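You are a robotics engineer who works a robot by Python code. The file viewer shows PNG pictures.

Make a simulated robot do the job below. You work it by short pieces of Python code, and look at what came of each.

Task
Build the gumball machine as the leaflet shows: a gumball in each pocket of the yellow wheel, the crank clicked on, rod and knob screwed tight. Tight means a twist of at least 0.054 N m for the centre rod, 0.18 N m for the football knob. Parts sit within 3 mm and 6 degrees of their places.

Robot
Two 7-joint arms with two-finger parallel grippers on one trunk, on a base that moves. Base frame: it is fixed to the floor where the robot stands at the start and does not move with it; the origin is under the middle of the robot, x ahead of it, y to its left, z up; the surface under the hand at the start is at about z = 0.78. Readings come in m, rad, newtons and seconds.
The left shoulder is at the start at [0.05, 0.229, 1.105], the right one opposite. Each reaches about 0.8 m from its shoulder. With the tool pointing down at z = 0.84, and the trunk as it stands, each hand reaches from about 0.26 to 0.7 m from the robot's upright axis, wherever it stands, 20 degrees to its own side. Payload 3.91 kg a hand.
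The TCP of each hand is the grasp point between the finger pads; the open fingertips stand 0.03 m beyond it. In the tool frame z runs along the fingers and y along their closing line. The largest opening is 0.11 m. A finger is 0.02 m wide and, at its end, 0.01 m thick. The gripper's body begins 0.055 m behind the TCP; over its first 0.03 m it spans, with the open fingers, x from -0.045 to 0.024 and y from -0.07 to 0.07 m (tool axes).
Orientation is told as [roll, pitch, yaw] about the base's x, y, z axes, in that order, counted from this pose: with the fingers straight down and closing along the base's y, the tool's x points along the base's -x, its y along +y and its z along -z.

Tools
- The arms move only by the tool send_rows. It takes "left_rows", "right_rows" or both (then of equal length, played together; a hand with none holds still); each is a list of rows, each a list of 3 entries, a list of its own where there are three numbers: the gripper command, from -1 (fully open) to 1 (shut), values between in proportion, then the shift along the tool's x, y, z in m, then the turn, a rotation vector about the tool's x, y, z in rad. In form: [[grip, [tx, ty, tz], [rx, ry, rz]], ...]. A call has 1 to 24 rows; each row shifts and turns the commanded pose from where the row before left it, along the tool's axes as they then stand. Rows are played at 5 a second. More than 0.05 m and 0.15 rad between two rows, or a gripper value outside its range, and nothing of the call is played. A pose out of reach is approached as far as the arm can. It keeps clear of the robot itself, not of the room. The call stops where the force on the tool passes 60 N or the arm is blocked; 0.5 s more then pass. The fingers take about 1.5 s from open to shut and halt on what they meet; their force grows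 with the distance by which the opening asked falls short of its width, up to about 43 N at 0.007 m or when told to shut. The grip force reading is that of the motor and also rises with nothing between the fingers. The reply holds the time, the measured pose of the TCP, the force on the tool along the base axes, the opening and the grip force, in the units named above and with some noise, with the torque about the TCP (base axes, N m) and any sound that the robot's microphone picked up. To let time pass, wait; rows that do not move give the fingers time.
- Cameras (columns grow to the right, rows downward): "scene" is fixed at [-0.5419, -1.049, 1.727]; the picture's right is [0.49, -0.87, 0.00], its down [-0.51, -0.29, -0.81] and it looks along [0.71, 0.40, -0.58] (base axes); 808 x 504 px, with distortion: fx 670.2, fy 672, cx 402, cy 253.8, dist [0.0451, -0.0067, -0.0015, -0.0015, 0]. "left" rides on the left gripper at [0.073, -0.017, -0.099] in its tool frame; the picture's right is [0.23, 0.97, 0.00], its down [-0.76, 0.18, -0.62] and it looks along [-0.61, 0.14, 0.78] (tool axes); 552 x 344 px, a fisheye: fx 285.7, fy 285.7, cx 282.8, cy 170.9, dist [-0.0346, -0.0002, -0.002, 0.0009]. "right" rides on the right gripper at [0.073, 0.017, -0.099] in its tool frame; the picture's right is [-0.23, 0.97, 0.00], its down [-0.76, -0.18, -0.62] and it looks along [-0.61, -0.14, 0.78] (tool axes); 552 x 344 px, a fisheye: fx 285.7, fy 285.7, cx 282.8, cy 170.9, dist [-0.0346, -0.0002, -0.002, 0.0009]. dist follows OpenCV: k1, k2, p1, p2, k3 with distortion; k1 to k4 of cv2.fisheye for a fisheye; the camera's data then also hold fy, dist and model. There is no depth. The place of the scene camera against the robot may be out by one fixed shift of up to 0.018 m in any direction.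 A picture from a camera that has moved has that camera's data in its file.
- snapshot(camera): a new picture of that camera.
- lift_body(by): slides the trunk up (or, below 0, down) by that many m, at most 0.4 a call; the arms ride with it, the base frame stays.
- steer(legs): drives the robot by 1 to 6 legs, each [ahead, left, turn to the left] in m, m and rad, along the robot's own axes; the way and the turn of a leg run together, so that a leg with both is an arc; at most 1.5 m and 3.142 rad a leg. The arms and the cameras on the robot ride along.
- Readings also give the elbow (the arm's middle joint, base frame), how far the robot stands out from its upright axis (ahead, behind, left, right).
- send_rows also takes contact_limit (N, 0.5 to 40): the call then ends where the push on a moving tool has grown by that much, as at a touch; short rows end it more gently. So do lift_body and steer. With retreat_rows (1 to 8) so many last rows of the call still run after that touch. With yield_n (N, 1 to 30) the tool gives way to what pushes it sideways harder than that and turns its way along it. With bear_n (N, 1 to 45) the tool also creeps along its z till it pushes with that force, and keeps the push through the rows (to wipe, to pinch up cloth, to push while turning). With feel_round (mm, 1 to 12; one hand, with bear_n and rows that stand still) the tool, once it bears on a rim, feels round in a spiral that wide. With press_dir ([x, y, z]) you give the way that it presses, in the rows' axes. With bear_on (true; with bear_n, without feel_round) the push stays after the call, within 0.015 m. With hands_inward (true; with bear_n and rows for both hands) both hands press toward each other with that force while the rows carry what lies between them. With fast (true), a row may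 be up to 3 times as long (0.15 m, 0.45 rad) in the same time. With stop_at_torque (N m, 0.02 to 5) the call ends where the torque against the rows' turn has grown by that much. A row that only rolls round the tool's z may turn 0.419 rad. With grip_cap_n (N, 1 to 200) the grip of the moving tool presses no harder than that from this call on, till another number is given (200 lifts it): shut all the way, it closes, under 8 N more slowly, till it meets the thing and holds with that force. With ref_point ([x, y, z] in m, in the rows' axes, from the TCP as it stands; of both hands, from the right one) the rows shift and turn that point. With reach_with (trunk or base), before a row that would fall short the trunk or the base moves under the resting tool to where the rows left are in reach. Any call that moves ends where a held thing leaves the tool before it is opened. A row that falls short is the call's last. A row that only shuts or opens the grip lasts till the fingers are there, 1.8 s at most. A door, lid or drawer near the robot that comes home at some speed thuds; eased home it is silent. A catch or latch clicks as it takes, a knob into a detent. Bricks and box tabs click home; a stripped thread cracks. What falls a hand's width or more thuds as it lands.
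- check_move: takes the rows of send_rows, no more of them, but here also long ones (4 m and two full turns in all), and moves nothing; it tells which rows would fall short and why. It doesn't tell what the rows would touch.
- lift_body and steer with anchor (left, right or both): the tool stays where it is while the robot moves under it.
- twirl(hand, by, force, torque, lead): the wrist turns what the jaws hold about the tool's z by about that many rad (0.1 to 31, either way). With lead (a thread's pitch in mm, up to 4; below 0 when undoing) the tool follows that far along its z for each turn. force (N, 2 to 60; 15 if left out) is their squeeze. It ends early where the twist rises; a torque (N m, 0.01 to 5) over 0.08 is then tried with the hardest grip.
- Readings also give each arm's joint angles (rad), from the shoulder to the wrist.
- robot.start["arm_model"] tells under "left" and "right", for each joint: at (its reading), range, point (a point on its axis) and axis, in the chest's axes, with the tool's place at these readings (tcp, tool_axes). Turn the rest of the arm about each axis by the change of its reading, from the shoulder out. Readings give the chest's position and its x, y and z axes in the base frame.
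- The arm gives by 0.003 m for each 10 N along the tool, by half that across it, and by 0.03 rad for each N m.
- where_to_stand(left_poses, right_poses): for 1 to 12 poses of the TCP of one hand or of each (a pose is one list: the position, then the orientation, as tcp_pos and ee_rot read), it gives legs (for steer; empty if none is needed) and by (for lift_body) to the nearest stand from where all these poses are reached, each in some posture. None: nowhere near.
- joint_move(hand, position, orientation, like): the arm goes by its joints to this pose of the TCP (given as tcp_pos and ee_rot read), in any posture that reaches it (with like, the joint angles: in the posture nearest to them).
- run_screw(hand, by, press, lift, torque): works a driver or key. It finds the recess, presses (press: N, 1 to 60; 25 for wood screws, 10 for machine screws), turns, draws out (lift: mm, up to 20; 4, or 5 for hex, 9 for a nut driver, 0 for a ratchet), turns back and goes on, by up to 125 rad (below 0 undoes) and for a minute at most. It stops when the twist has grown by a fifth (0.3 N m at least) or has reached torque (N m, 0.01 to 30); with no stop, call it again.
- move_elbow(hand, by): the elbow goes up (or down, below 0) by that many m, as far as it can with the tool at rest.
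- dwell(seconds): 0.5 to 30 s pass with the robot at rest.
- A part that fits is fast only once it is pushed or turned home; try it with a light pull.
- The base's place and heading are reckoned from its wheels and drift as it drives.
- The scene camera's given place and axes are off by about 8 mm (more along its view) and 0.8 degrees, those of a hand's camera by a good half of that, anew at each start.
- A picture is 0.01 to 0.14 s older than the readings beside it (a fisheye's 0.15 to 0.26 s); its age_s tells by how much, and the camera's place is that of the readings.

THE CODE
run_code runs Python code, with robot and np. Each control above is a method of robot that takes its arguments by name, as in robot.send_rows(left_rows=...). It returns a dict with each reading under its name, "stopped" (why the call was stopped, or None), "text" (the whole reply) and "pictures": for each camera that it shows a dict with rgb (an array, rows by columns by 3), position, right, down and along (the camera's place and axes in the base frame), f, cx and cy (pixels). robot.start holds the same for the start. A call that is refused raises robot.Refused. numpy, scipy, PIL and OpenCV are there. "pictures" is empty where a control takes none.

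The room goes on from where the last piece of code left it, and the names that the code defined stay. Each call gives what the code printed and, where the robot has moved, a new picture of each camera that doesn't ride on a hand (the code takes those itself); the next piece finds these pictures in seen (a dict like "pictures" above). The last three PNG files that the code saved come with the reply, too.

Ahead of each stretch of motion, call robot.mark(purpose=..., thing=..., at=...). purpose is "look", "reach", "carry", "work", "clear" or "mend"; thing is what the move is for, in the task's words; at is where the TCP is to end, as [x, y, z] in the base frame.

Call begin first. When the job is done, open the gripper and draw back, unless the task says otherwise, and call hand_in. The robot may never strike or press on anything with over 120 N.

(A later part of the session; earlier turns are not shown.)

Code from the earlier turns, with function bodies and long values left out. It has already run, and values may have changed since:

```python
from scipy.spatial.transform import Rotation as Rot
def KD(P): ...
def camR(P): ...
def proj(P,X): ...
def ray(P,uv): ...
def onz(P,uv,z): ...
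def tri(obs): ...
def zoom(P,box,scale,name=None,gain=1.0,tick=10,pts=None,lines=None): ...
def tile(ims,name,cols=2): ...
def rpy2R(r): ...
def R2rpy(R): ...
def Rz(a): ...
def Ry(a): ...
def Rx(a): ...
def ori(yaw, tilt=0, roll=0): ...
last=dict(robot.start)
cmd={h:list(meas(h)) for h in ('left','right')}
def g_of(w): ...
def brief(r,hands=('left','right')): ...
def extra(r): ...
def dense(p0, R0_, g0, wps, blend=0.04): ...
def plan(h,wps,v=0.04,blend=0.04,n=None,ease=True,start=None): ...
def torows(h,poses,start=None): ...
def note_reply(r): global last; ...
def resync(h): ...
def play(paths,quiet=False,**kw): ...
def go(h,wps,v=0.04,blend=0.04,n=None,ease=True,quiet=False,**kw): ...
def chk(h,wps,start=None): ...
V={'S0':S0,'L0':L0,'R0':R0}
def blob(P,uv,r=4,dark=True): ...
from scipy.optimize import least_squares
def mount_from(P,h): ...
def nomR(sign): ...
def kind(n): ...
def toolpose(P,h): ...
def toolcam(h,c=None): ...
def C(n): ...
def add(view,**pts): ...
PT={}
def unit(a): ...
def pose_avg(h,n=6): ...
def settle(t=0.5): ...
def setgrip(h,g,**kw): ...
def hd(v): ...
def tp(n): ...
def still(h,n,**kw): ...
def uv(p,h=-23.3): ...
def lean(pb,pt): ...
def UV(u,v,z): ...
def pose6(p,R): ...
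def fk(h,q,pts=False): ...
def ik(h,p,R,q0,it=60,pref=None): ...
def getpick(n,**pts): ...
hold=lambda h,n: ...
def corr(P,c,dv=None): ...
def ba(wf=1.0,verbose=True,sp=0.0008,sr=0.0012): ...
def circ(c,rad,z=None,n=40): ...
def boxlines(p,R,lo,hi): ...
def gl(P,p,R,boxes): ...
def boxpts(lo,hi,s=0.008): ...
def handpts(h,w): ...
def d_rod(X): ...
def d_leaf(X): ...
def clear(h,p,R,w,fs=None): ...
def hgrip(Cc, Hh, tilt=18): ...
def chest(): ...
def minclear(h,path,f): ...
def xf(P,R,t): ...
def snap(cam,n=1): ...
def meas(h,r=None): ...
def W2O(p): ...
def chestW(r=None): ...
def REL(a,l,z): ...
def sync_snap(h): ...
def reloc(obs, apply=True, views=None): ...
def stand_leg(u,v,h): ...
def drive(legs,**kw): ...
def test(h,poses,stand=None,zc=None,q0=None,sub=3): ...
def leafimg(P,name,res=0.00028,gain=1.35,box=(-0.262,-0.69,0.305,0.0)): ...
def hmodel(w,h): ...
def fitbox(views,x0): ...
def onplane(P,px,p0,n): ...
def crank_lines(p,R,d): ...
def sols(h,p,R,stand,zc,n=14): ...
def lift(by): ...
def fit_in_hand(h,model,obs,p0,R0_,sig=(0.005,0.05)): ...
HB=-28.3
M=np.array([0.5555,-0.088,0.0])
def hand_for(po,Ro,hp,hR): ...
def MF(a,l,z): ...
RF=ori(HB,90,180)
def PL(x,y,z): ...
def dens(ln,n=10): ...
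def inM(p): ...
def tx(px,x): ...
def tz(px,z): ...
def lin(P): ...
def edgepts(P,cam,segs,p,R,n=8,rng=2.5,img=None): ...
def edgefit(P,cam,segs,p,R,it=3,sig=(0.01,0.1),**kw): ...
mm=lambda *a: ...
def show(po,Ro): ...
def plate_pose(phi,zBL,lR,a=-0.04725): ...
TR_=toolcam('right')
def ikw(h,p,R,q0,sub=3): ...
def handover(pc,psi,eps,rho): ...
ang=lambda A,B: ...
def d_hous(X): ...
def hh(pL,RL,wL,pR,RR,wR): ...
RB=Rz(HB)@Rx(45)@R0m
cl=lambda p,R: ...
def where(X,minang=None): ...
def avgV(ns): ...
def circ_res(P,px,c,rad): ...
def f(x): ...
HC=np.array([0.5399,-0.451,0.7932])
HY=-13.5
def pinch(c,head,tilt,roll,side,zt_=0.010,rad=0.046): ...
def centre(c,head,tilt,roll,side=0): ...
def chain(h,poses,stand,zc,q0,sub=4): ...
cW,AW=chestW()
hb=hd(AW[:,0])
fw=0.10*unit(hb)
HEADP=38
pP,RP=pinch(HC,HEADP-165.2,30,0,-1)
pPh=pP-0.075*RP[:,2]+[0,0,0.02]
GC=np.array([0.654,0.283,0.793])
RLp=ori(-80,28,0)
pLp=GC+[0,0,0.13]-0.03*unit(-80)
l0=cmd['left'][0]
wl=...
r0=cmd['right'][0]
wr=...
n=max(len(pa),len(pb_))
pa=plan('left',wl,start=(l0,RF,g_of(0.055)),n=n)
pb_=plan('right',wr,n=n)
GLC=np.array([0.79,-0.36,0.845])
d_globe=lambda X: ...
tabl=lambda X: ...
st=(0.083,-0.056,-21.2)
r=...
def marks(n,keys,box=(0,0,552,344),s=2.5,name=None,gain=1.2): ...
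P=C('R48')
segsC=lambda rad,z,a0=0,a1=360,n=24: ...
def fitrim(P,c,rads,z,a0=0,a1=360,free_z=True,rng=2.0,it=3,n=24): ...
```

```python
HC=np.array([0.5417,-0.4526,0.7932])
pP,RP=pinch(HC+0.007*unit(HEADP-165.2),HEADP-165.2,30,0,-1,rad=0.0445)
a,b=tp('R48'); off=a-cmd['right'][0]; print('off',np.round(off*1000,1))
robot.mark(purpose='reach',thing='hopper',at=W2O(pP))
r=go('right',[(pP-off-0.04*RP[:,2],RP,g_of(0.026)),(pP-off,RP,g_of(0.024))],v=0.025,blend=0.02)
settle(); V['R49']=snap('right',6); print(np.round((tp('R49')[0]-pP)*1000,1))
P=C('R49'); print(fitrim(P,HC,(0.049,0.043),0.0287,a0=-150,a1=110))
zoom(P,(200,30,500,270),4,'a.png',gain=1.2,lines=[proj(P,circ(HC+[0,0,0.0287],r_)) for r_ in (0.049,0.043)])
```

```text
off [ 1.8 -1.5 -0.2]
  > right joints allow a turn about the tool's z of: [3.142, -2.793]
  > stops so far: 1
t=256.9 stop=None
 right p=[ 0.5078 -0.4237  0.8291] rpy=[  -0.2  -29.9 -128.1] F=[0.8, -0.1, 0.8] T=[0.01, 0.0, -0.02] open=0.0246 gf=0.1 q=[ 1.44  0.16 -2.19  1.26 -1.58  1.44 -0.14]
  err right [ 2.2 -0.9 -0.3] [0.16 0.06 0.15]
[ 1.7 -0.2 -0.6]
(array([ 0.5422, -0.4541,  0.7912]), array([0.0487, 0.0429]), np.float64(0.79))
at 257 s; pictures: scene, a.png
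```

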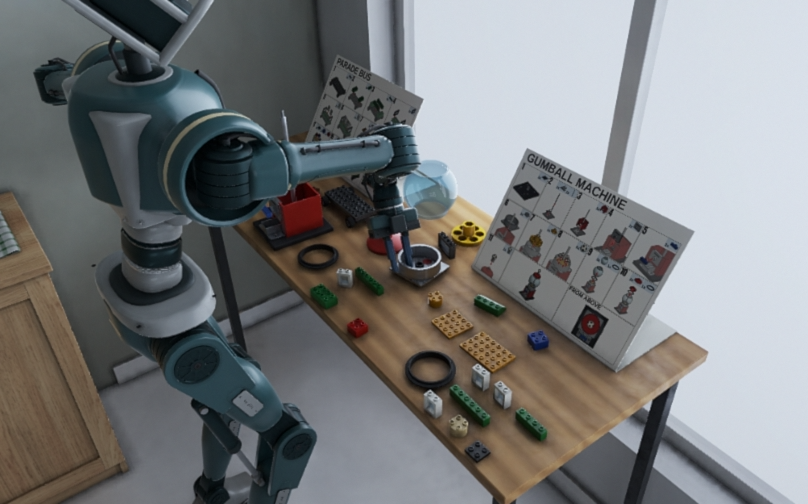

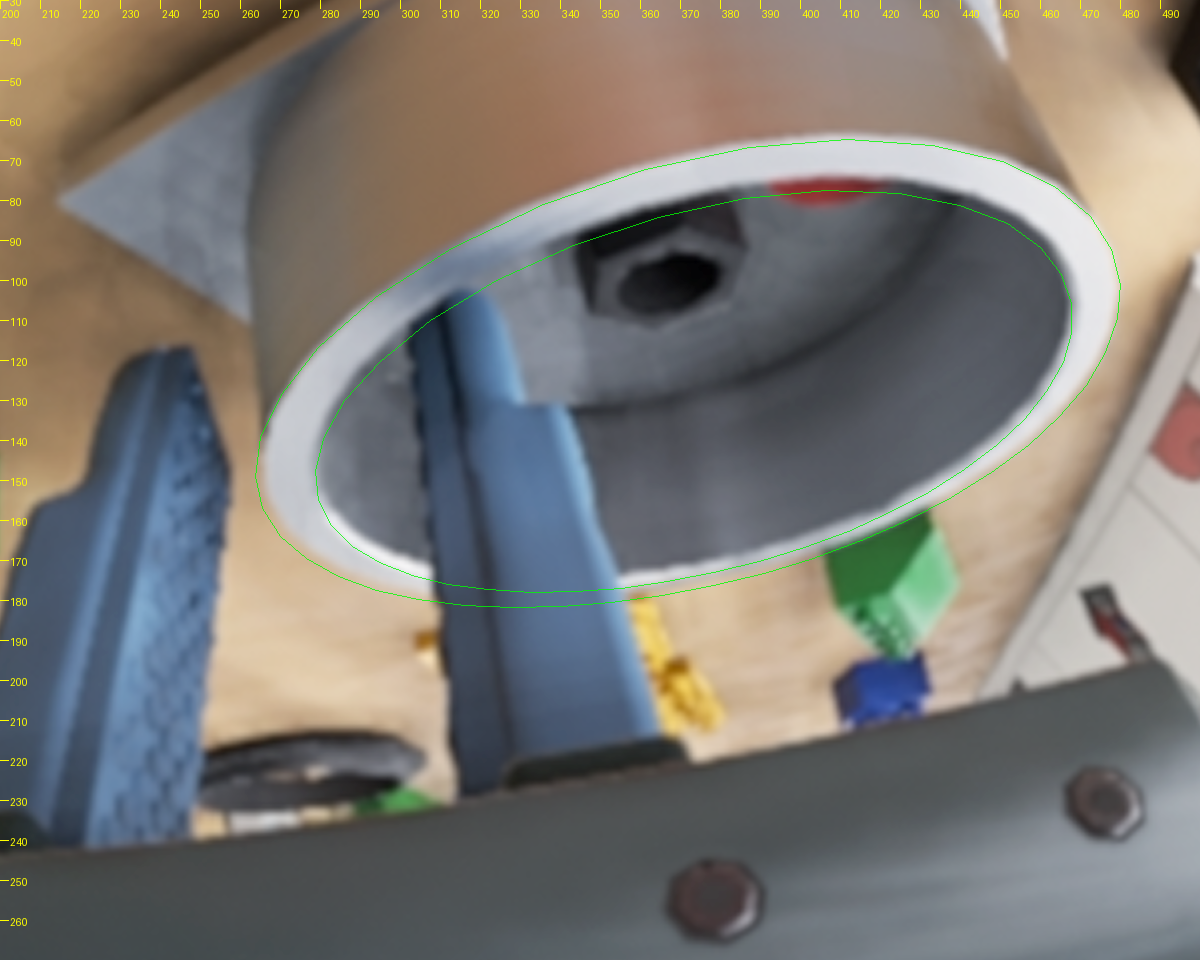

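```python
r=setgrip('right',1,grip_cap_n=200); settle()
V['R50']=snap('right',8); P=C('R50'); a,b=tp('R50')
c50,rr,e=fitrim(P,[0.5422,-0.4541,0.7912],(0.049,0.043),0.0287,a0=-130,a1=110,rng=3); print(c50,rr,e,last['right_mean force'])
zoom(P,(200,30,500,270),4,'a.png',gain=1.2,lines=[proj(P,circ(c50+[0,0,0.0287],r_)) for r_ in rr])
```

```text
> right joints allow a turn about the tool's z of: [3.142, -2.793]
  > stops so far: 1
t=258.2 stop=None
 right p=[ 0.5086 -0.4253  0.8307] rpy=[  -0.3  -29.9 -128.2] F=[-0.8, 0.0, 1.7] T=[0.02, 0.04, -0.01] open=0.0068 gf=43.0 q=[ 1.44  0.16 -2.19  1.26 -1.58  1.44 -0.14]
  err right [ 3.  -2.5  1.3] [ 0.22  0.14 -0.02]
[ 0.5421 -0.455   0.7892] [0.0484 0.0431] 0.81 [-0.19, -0.17, 1.48]
at 259 s; pictures: scene, a.png
```

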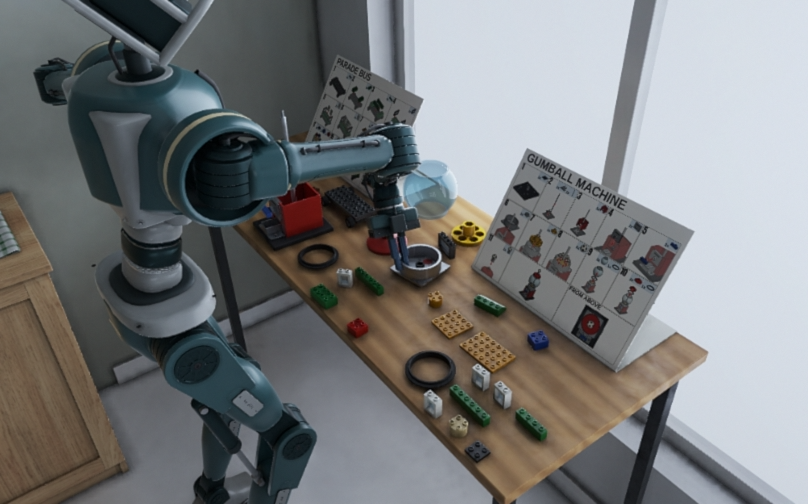

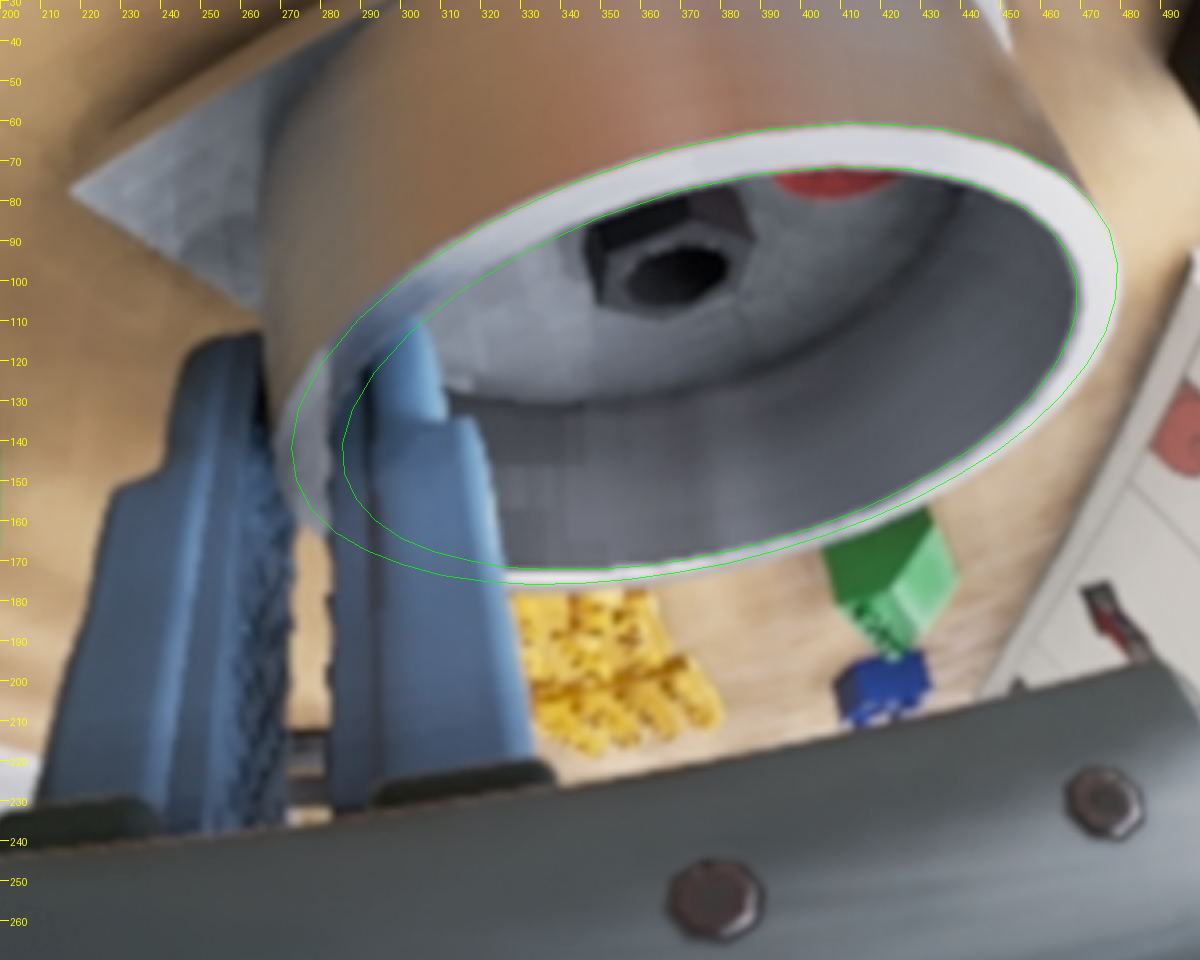

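```python
a,b=tp('R50'); hP=b.T@(np.array([0.5423,-0.4545,0.7912])-a); hRm=b.T@Rz(HY); print(np.round(hP*1000,1))
def hop_hand(c,head): return hand_for(np.array(c),Rz(head+165.2-HEADP+HY),hP,hRm)
RT_=np.array([M[0],M[1],1.097])
def pix(p,R,X,T=TR_): return proj(T,(np.atleast_2d(X)-p)@R)
W=[(np.r_[HC[:2],0.86],-125),((0.50,-0.33,0.99),-60),((0.47,-0.23,1.06),0),(np.r_[(M-0.13*unit(42))[:2],1.07],38),(np.r_[(M-0.06*unit(40))[:2],1.128],38),(np.r_[M[:2],1.128],38)]
pts=[]
for c_,h_ in W+[((0.48,-0.25,1.05),-20),((0.46,-0.25,1.05),0),((0.47,-0.26,1.06),10)]:
    p,R=hop_hand(c_,h_); q=pix(p,R,[RT_,RT_-[0,0,0.05]]); print(np.round(c_,3),h_,np.round(q).tolist(),'cam',np.round(p+R@TR_['position'],3)); pts+=list(q)
zoom(V['R50'],(0,0,552,344),2.5,'a.png',tick=20,pts=pts)
```

```text
[ 9.5 46.  36.9]
[ 0.542 -0.453  0.86 ] -125 [[-483.0, 598.0], [-535.0, 418.0]] cam [ 0.582 -0.345  0.941]
[ 0.5  -0.33  0.99] -60 [[860.0, 63.0], [770.0, -50.0]] cam [ 0.419 -0.247  1.071]
[ 0.47 -0.23  1.06] 0 [[520.0, 170.0], [501.0, 119.0]] cam [ 0.358 -0.258  1.141]
[ 0.459 -0.175  1.07 ] 38 [[372.0, 203.0], [361.0, 151.0]] cam [ 0.388 -0.266  1.151]
[ 0.51  -0.127  1.128] 38 [[354.0, 103.0], [339.0, 55.0]] cam [ 0.439 -0.218  1.209]
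[ 0.556 -0.088  1.128] 38 [[352.0, 44.0], [332.0, -3.0]] cam [ 0.485 -0.179  1.209]
[ 0.48 -0.25  1.05] -20 [[592.0, 140.0], [566.0, 82.0]] cam [ 0.365 -0.239  1.131]
[ 0.46 -0.25  1.05] 0 [[532.0, 181.0], [514.0, 131.0]] cam [ 0.348 -0.278  1.131]
[ 0.47 -0.26  1.06] 10 [[514.0, 179.0], [497.0, 132.0]] cam [ 0.365 -0.307  1.141]
at 259 s; pictures: a.png
```

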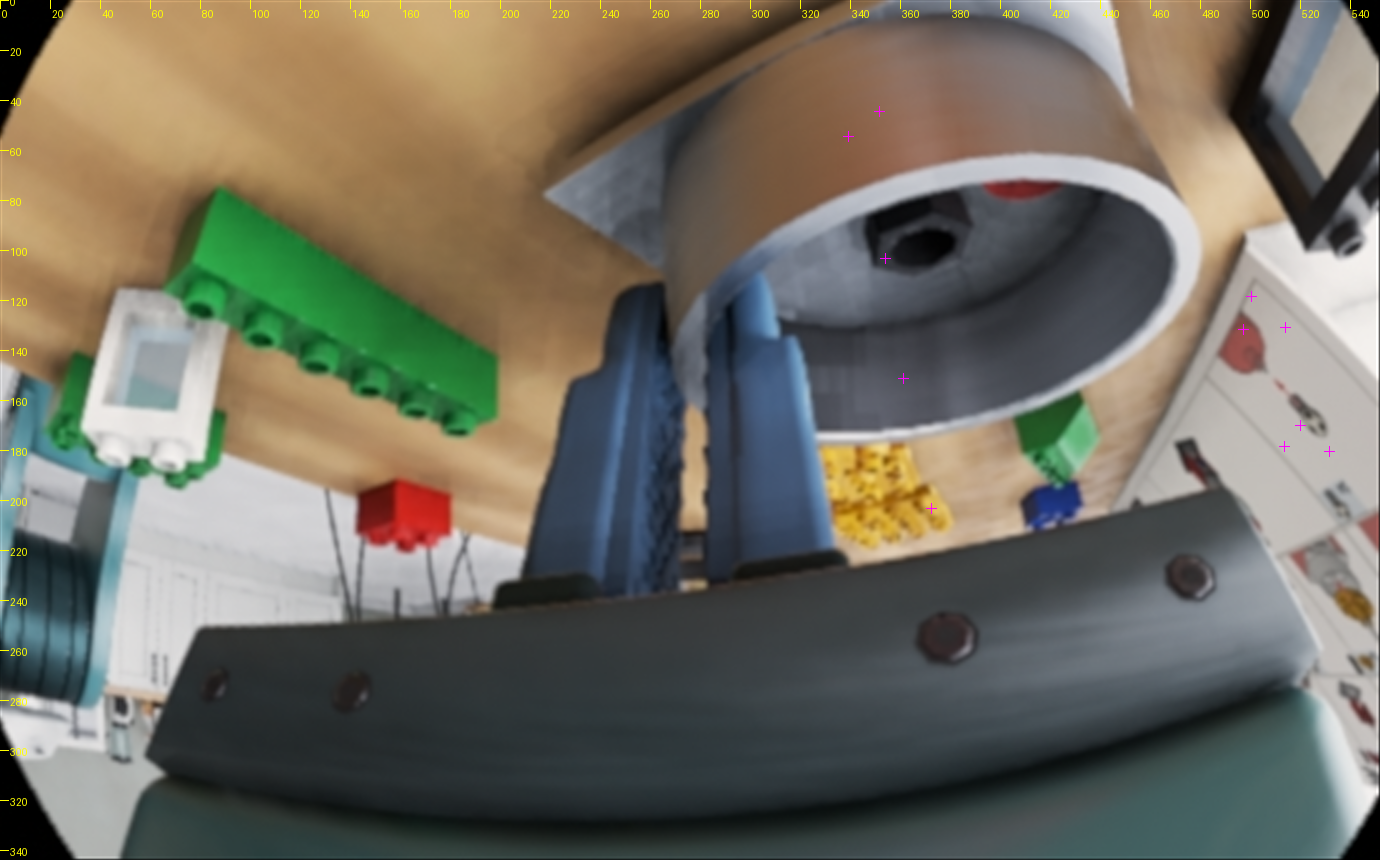

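```python
cmd['right']=[cmd['right'][0]+off,cmd['right'][1]]
W=[(np.r_[HC[:2],0.85],-127.2),((0.545,-0.36,0.96),-75),((0.525,-0.26,1.04),-10),(np.r_[(M-0.13*unit(52))[:2],1.07],38)]
wr=[hop_hand(c_,h_)+(1,) for c_,h_ in W]
wr[0]=(cmd['right'][0]+[0,0,0.06],cmd['right'][1],1)
more=[hop_hand(np.r_[(M-0.06*unit(52))[:2],1.128],38),hop_hand(np.r_[M[:2],1.128],38),hop_hand(np.r_[M[:2],1.0],38),hop_hand(np.r_[M[:2],0.887],38)]
chk('right',wr+more)
pa=plan('right',wr,v=0.046,blend=0.05); print(len(pa))
for nm,f_ in (('rod',d_rod),('leaf',d_leaf),('globe',d_globe)): print(nm,minclear('right',pa,f_).astype(int))
print([round(1000*(np.linalg.norm((p+R@hP-M)[:2])-0.076)) for p,R,g in pa]); print(pix(*wr[-1][:2],[RT_]))
for x in chain('right',[(w[0],w[1]) for w in wr+more],(0.179,-0.055,-21.2),1.224,last['right_joint angles']): print(np.round(x[0],2),round(x[1]),np.round(x[3],2))
```

```text
every row is in reach
24
rod [203 196 181 166 154 144 134 131 135 143 154 162 163 164 165 163 160 155 151 150 149 137 129 125]
leaf [153 173 186 198 210 223 236 250 261 270 280 288 296 305 314 321 323 326 330 332 335 339 343 345]
globe [103 122 146 169 182 198 215 227 231 233 234 237 241 246 251 258 264 270 276 283 291 300 307 310]
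[292, 286, 273, 259, 245, 231, 216, 202, 188, 175, 162, 149, 137, 126, 116, 106, 96, 85, 76, 68, 62, 57, 55, 54]
[[397.3126 197.6031]]
[ 1.52  0.24 -2.07  1.4  -1.6   1.58 -0.11] 0 [ 0.54 -0.33  1.2 ]
[ 1.81  0.26 -2.03  1.92 -1.76  1.57 -0.55] 0 [ 0.54 -0.33  1.29]
[ 1.96  0.44 -1.88  2.19 -1.9   1.26 -1.51] 0 [ 0.51 -0.39  1.33]
[ 1.93  0.48 -1.75  2.16 -1.66  0.98 -2.42] 0 [ 0.51 -0.4   1.32]
[ 1.96  0.26 -1.61  1.89 -1.5   1.08 -2.49] 0 [ 0.52 -0.33  1.34]
[ 1.92  0.08 -1.59  1.66 -1.52  1.11 -2.52] 0 [ 0.53 -0.28  1.33]
[ 1.74  0.05 -1.8   1.72 -1.8   0.92 -2.38] 0 [ 0.54 -0.27  1.27]
[ 1.52  0.01 -1.95  1.63 -2.06  0.8  -2.3 ] 0 [ 0.55 -0.25  1.2 ]
at 259 s; pictures: scene
```

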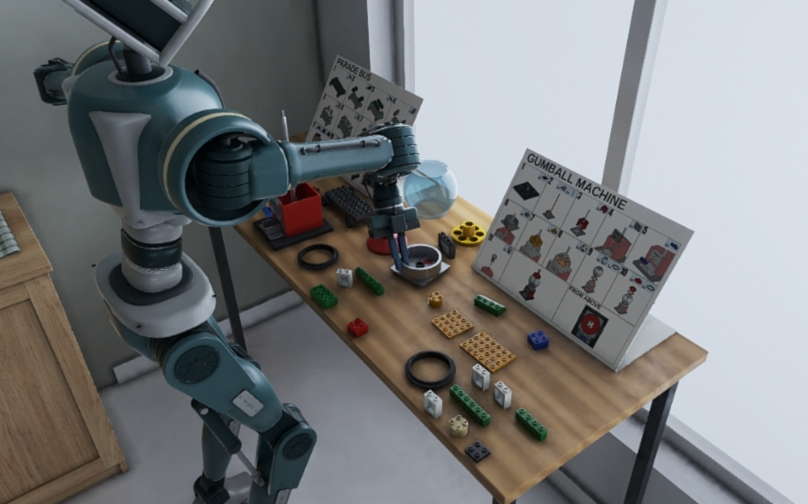

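```python
robot.mark(purpose='carry',thing='hopper',at=W2O(more[-1][0]))
r=play({'right':pa}); settle()
V['R51']=snap('right',10); V['S51']=snap('scene',8); P=C('R51'); print(last['right_mean force'])
zoom(P,(200,0,520,250),4,'a.png',gain=1.2,lines=[proj(P,dens([RT_,RT_-[0,0,0.016]]))]+[proj(P,circ(RT_-[0,0,0.016],0.00575))])
zoom(P,(375,160,425,215),18,'b.png',gain=1.2,tick=5,lines=[proj(P,circ(RT_,0.003)),proj(P,circ(RT_-[0,0,0.016],0.00575))])
```

```text
> right joints allow a turn about the tool's z of: [5.411, -0.524]
  > stops so far: 1
t=264.0 stop=None
 right p=[ 0.4961 -0.2381  1.1073] rpy=[  0.  -30.1  37. ] F=[0.2, -0.1, -2.6] T=[-0.1, -0.09, 0.01] open=0.0068 gf=43.0 q=[ 2.03  0.46 -1.86  2.16 -1.62  0.87 -2.4 ]
  err right [ 0.5 -0.5  0.4] [ 0.28 -0.05  0.05]
[-0.26, 0.42, -2.6]
at 264 s; pictures: scene, a.png, b.png
```

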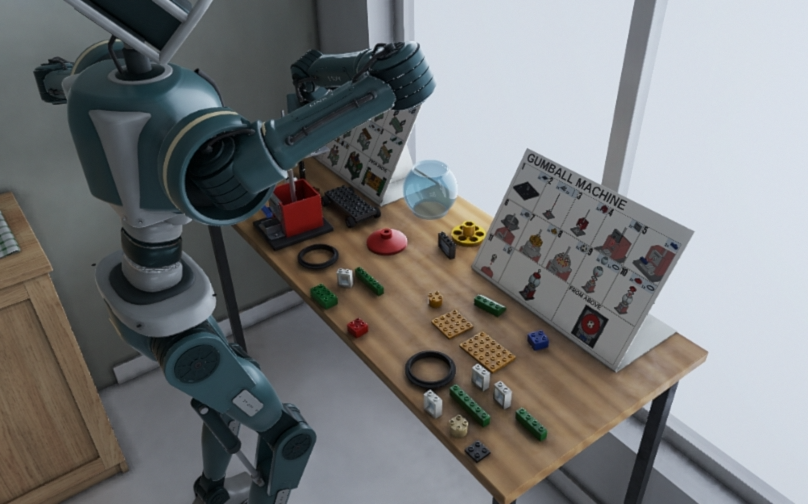

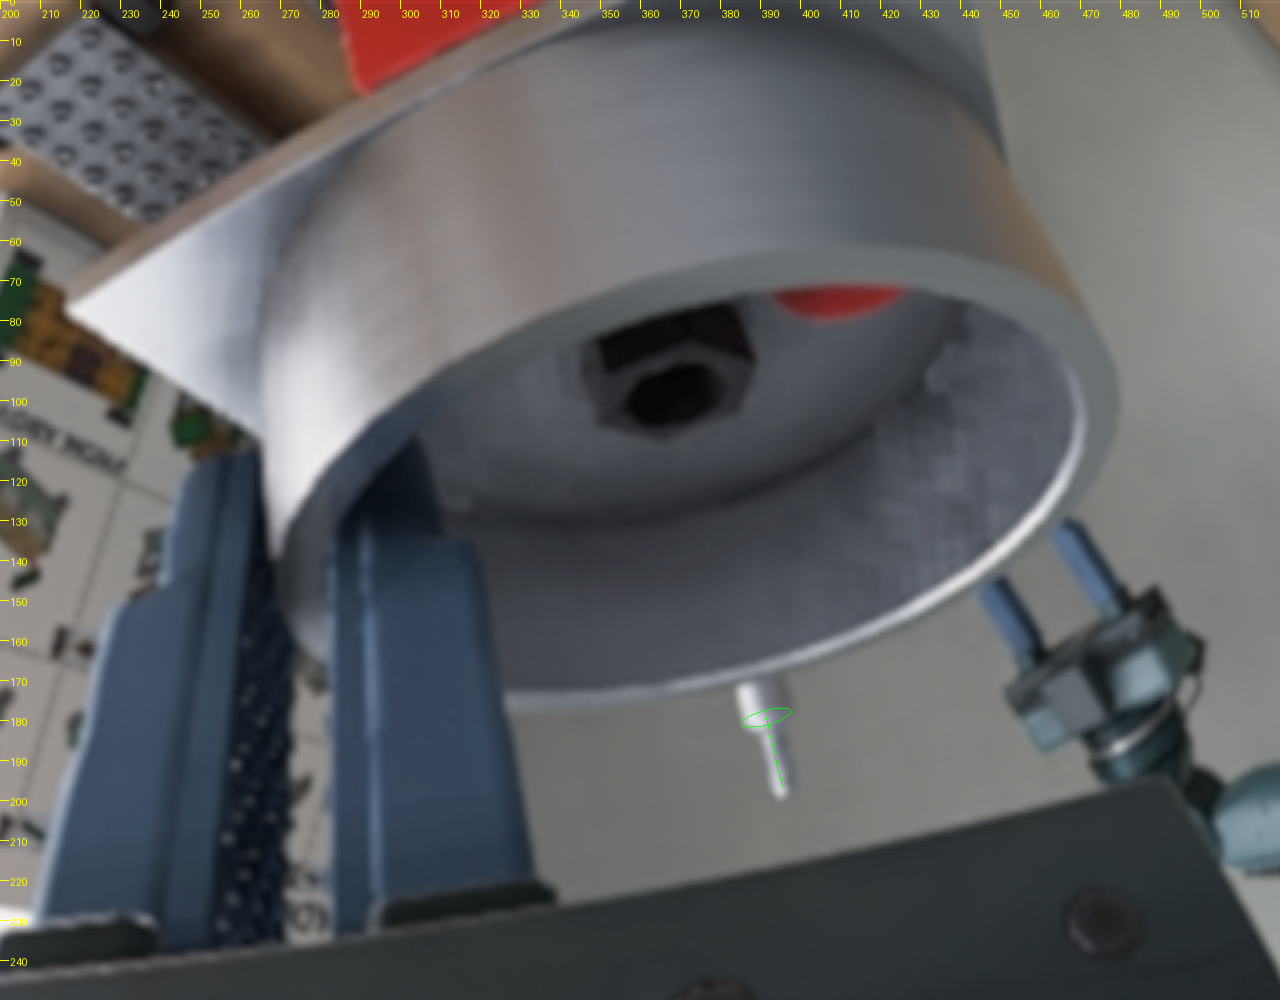

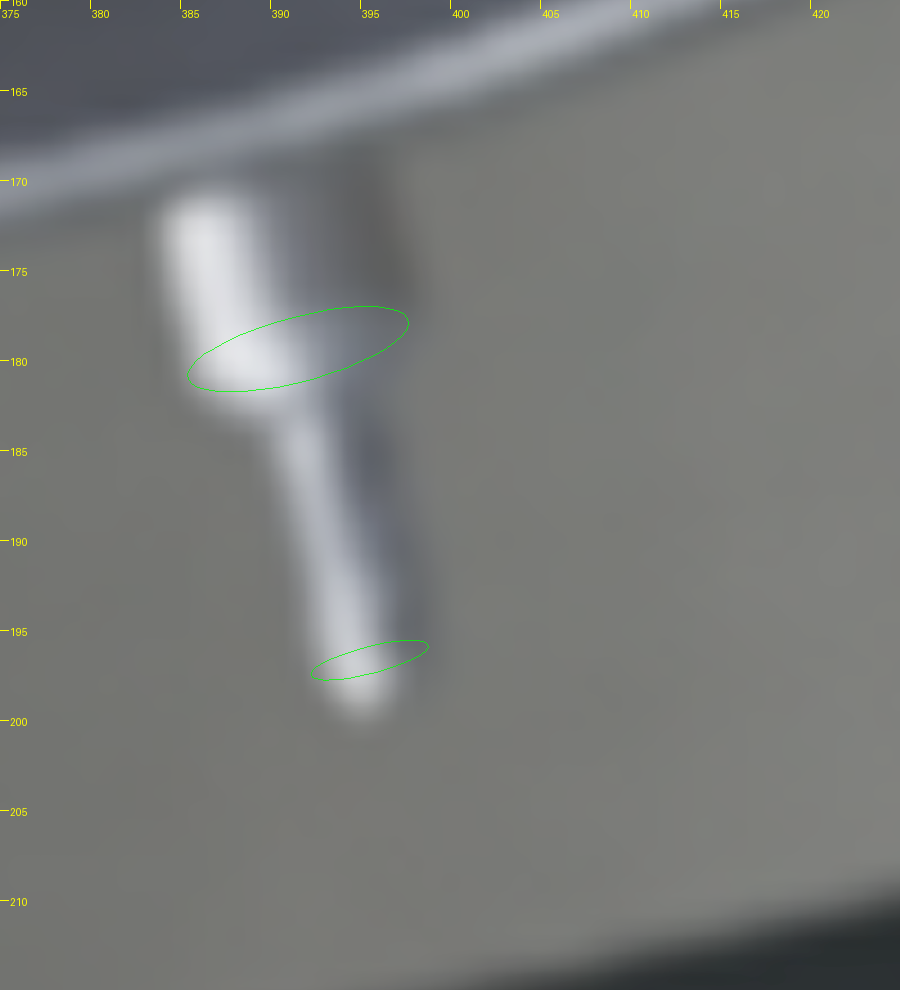

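```python
print('housing corner',inM(onz(C('R51'),(289.7,23.2),0.8835)[0]), 'rod top',inM(tri([(C('R51'),(395.6,198)),(C('R51'),(395.6,198.01))])[0]) if 0 else '')
def hopsegs(Ro_=0.049,Ri_=0.043,zr=0.0287,hs=0.0497):
    S=segsC(Ro_,zr,-125,105,20)+segsC(Ri_,zr,-125,105,20)
    S+=[(np.array([-hs,y,0]),np.array([-hs,y+0.002,0])) for y in (0.030,0.036,0.042)]+[(np.array([x,hs,0]),np.array([x+0.002,hs,0])) for x in (-0.044,-0.036,-0.028,-0.02)]
    S+=segsC(0.0064,0.0088,0,360,8)+segsC(Ri_,0,-110,-20,6)
    return S
HS=hopsegs()
res={}
for n in ('R48','R49','R50','R51'):
    a,b=tp(n)
    p0,R0_=(b.T@(np.array([0.542,-0.4538,0.7915])-a),b.T@Rz(HY)) if n!='R51' else res['R50']
    p,R,e=edgefit(V[n],TR_,HS,p0,R0_,n=1,rng=2.5,it=4,sig=(0.01,0.1)); res[n]=(p,R)
    print(n,'tool',np.round(p*1000,1),'world',np.round(a+b@p,4),'up',np.round(np.degrees((b@R)[:2,2]),2),'yaw',round(hd((b@R)[:,0]),2),e)
tile([zoom(V[n],(200,0,500,200),3,gain=1.2,lines=[proj(TR_,[res[n][0]+res[n][1]@s0,res[n][0]+res[n][1]@(s0+(s1-s0)*2)]) for s0,s1 in HS]) for n in ('R48','R49','R50','R51')],'a.png')
```

```text
housing corner [ 0.049  -0.0469  0.8835] rod top 
R48 tool [ 14.6  52.  131. ] world [ 0.5415 -0.4529  0.7931] up [ 0.1 -0.1] yaw -14.21 0.6
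R49 tool [10.1 44.  37.1] world [ 0.5419 -0.4537  0.7913] up [-0.61 -0.  ] yaw -13.26 0.83
R50 tool [10.7 45.3 37.7] world [ 0.5421 -0.4536  0.7899] up [-0.98 -0.01] yaw -13.27 0.84
R51 tool [10.6 45.1 38.1] world [ 0.4752 -0.1903  1.069 ] up [0.11 0.58] yaw 150.77 0.9
at 264 s; pictures: a.png
```

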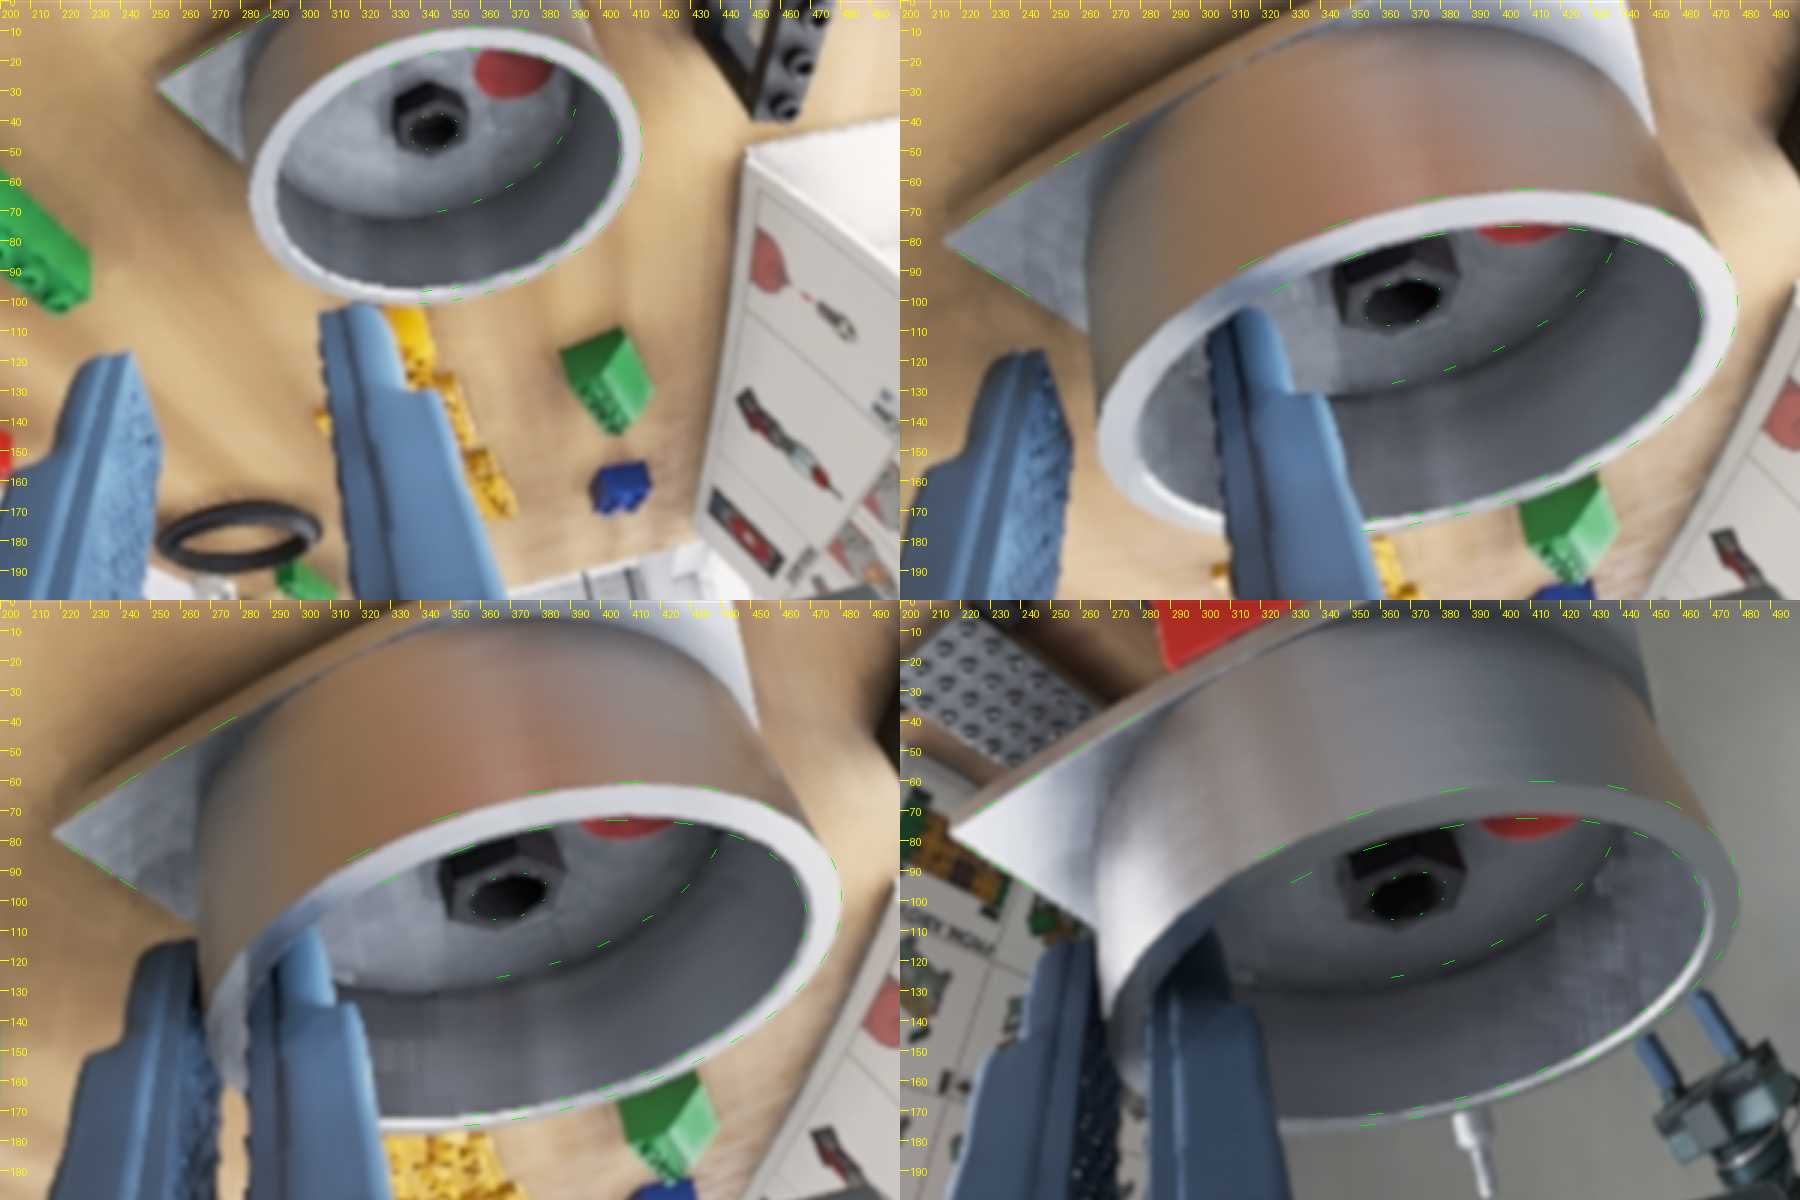

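```python
hP,hRm=res['R51']; hRm=Rot.from_rotvec(0.5*Rot.from_matrix(res['R50'][1]@hRm.T).as_rotvec()).as_matrix()@hRm
a,b=tp('R51'); print('off',np.round((a-cmd['right'][0])*1000,1),np.round(np.degrees(Rot.from_matrix(b@cmd['right'][1].T).as_rotvec()),2))
cmd['right']=[a,b]
RODR=MF(0,0.0018,0)
def hop_at(z,d=(0,0,0)): return hand_for(RODR+[0,0,z]+np.array(d),Rz(151.7),hP,hRm)
wr=[hop_at(1.126,-0.065*unit(52))+(1,),hop_at(1.128,-0.01*unit(52))+(1,),hop_at(1.116)+(1,)]
pa=plan('right',wr,v=0.03,blend=0.015); print([(round(1000*np.linalg.norm((p+R@hP-RODR)[:2])),round(1000*((p+R@hP)[2]-1.099))) for p,R,g in pa])
r=play({'right':pa}); settle()
V['R52']=snap('right',4); a,b=tp('R52'); e=a+b@hP-RODR; print('hopper vs rod',np.round(e*1000,1))
```

```text
off [-0.5  1.1  0.6] [ 0.16 -0.12  0.11]
[(121, -21), (100, -3), (78, 16), (53, 27), (25, 28), (6, 24), (0, 17)]
  > right joints allow a turn about the tool's z of: [6.283, -0.349]
  > stops so far: 1
t=266.2 stop=None
 right p=[ 0.5781 -0.1359  1.1549] rpy=[ -0.5 -30.4  37.2] F=[-0.2, -0.5, -1.5] T=[-0.11, -0.06, -0.02] open=0.0068 gf=42.6 q=[ 2.04  0.06 -1.74  1.68 -1.43  0.96 -2.52]
  err right [-0.  -1.8  0.4] [-0.1   0.06 -0.35]
hopper vs rod [   0.3   -1.4 1116.5]
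at 267 s; pictures: scene
```

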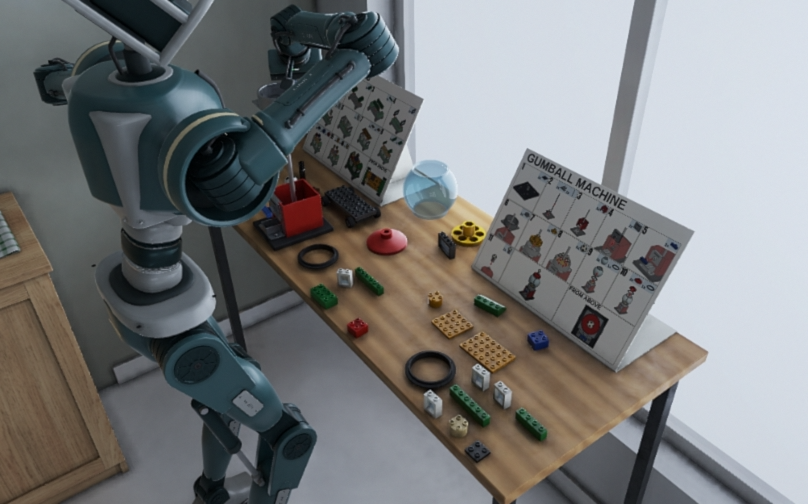

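```python
dd=np.array([-0.0002,0.0012,0])
r=play({'right':[hop_at(z,dd)+(1,) for z in (1.111,1.106,1.101,1.096,1.092,1.089)]},contact_limit=2.5); settle()
V['R53']=snap('right',8); a,b=tp('R53'); e=a+b@hP-RODR; print('hopper vs rod',np.round(e*1000,1),last['right_mean force'])
P=C('R53')
tile([zoom(P,(340,70,400,130),14,gain=1.6,tick=5),zoom(P,(340,70,400,130),14,gain=1.6,tick=5,lines=[proj(TR_,hP+circ((0,0,z),r_)@hRm.T) for z,r_ in ((0.0088,0.0064),(1.099-(a+b@hP)[2],0.003))])],'a.png')
```

```text
> right joints allow a turn about the tool's z of: [6.283, -0.524]
  > stops so far: 1
t=268.4 stop=None
 right p=[ 0.5804 -0.1343  1.1283] rpy=[ -0.5 -30.4  37.2] F=[-0.1, 0.4, -2.2] T=[-0.1, -0.06, -0.01] open=0.0068 gf=43.5 q=[ 2.    0.05 -1.78  1.7  -1.49  0.91 -2.48]
  err right [ 2.5 -1.3  0.8] [-0.1   0.06 -0.35]
hopper vs rod [   0.3    0.  1089.9] [-0.48, -0.33, -2.7]
at 269 s; pictures: scene, a.png
```

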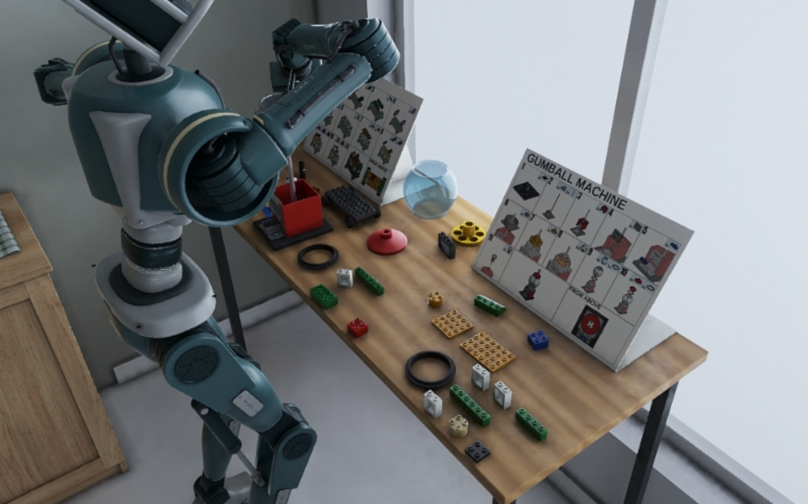

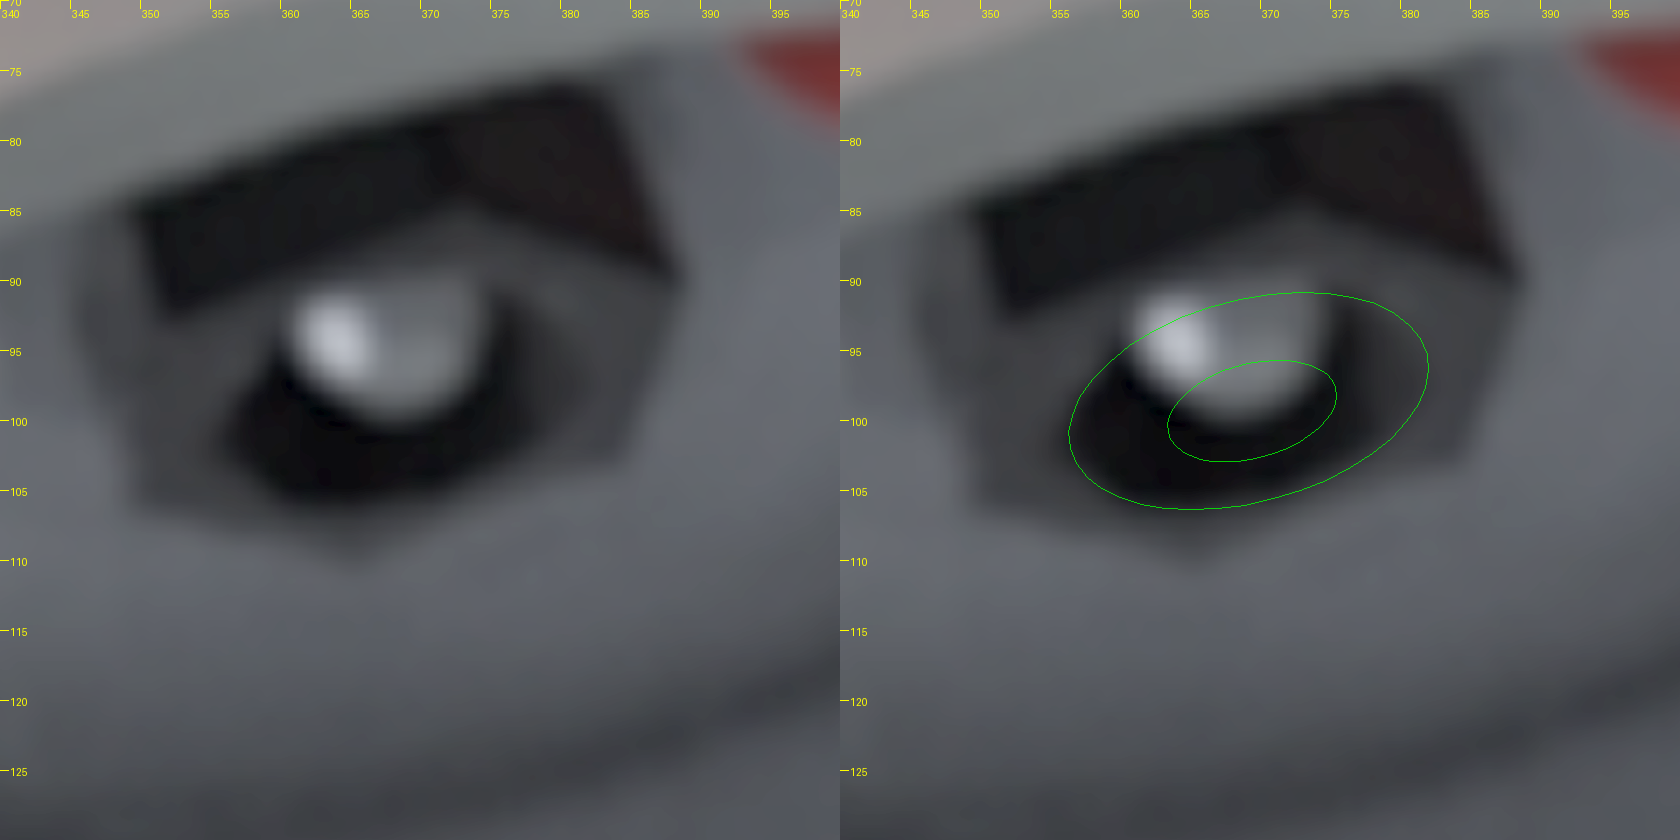

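```python
zs=[1.086,1.082,1.078,1.072]+list(np.linspace(1.06,0.906,12))
r=play({'right':[hop_at(z,dd)+(1,) for z in zs]},contact_limit=3.5); settle()
V['R54']=snap('right',8); a,b=tp('R54'); e=a+b@hP-RODR; print('hopper vs rod',np.round(e*1000,1),last['right_mean force'])
P=C('R54'); zoom(P,(150,0,520,250),3.5,'a.png',gain=1.3)
```

```text
> right joints allow a turn about the tool's z of: [6.283, -0.524]
  > stops so far: 1
  > stopped in row 3 (right hand): the force on the tool changed by as much as was asked; the commanded pose now lies on the row's line, as far along as the tool got
t=270.0 stop=stopped in row 3 (right hand): the force on the tool changed by as much as was asked; the commanded pose now lies on the row's line, as far along as the tool got
 right p=[ 0.5787 -0.1333  1.1262] rpy=[ -0.5 -30.4  37.2] F=[0.0, -1.6, -1.6] T=[-0.12, -0.02, 0.02] open=0.0068 gf=43.2 q=[ 2.    0.05 -1.78  1.7  -1.5   0.91 -2.47]
  err right [0. 0. 0.] [0. 0. 0.]
hopper vs rod [   0.6    0.5 1087. ] [0.01, -0.88, -1.89]
at 270 s; pictures: scene, a.png
```

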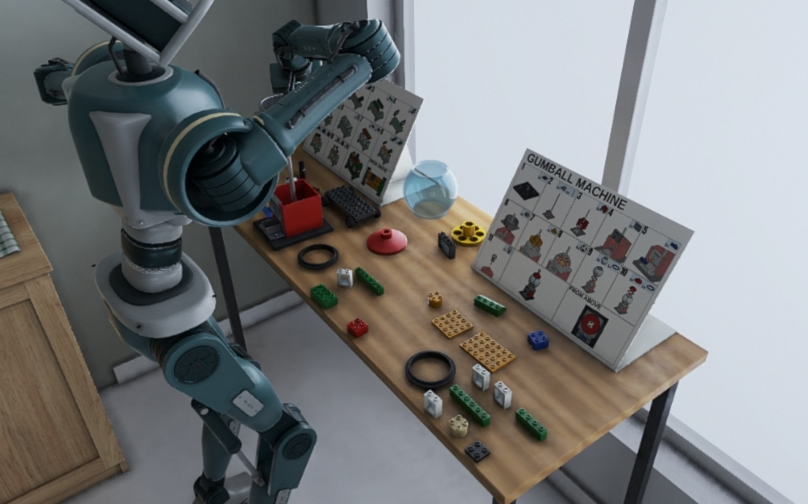

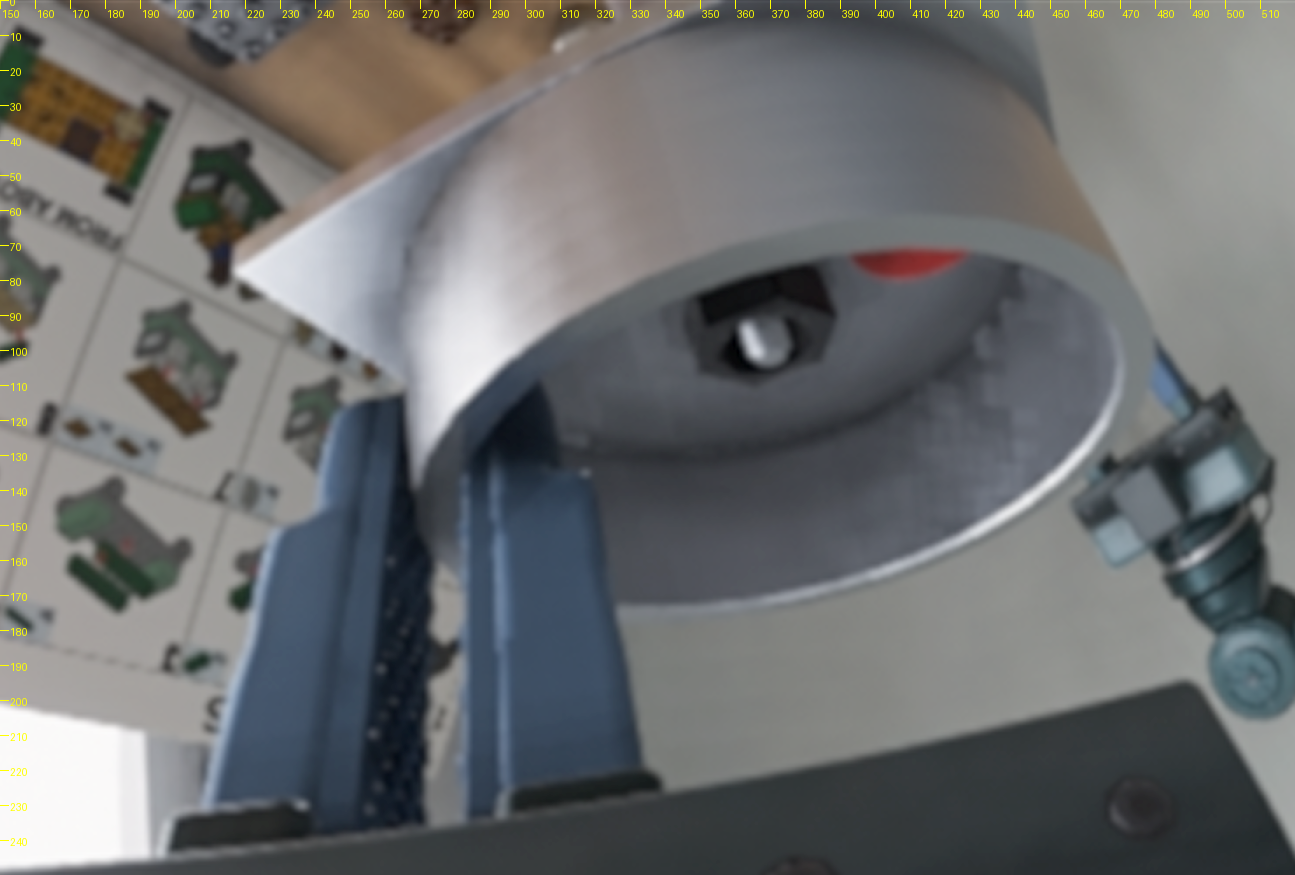

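```python
P=C('R54')
hexl=lambda z,r_: hP+np.array([[r_*np.cos(t),r_*np.sin(t),z] for t in np.radians(np.arange(0,361,60))])@hRm.T
tile([zoom(P,(340,72,395,118),16,gain=2.0,tick=5),zoom(P,(340,72,395,118),16,gain=2.0,tick=5,lines=[proj(TR_,hP+circ((0,0,z),r_)@hRm.T) for z,r_ in ((0.0088,0.0064),(0.0088,0.003))]+[proj(TR_,hexl(0.0088,0.0102))]),zoom(V['R51'],(340,72,395,118),16,gain=2.4,tick=5),zoom(V['R50'],(340,72,395,118),16,gain=2.0,tick=5)],'a.png')
```

```text
at 270 s; pictures: a.png
```

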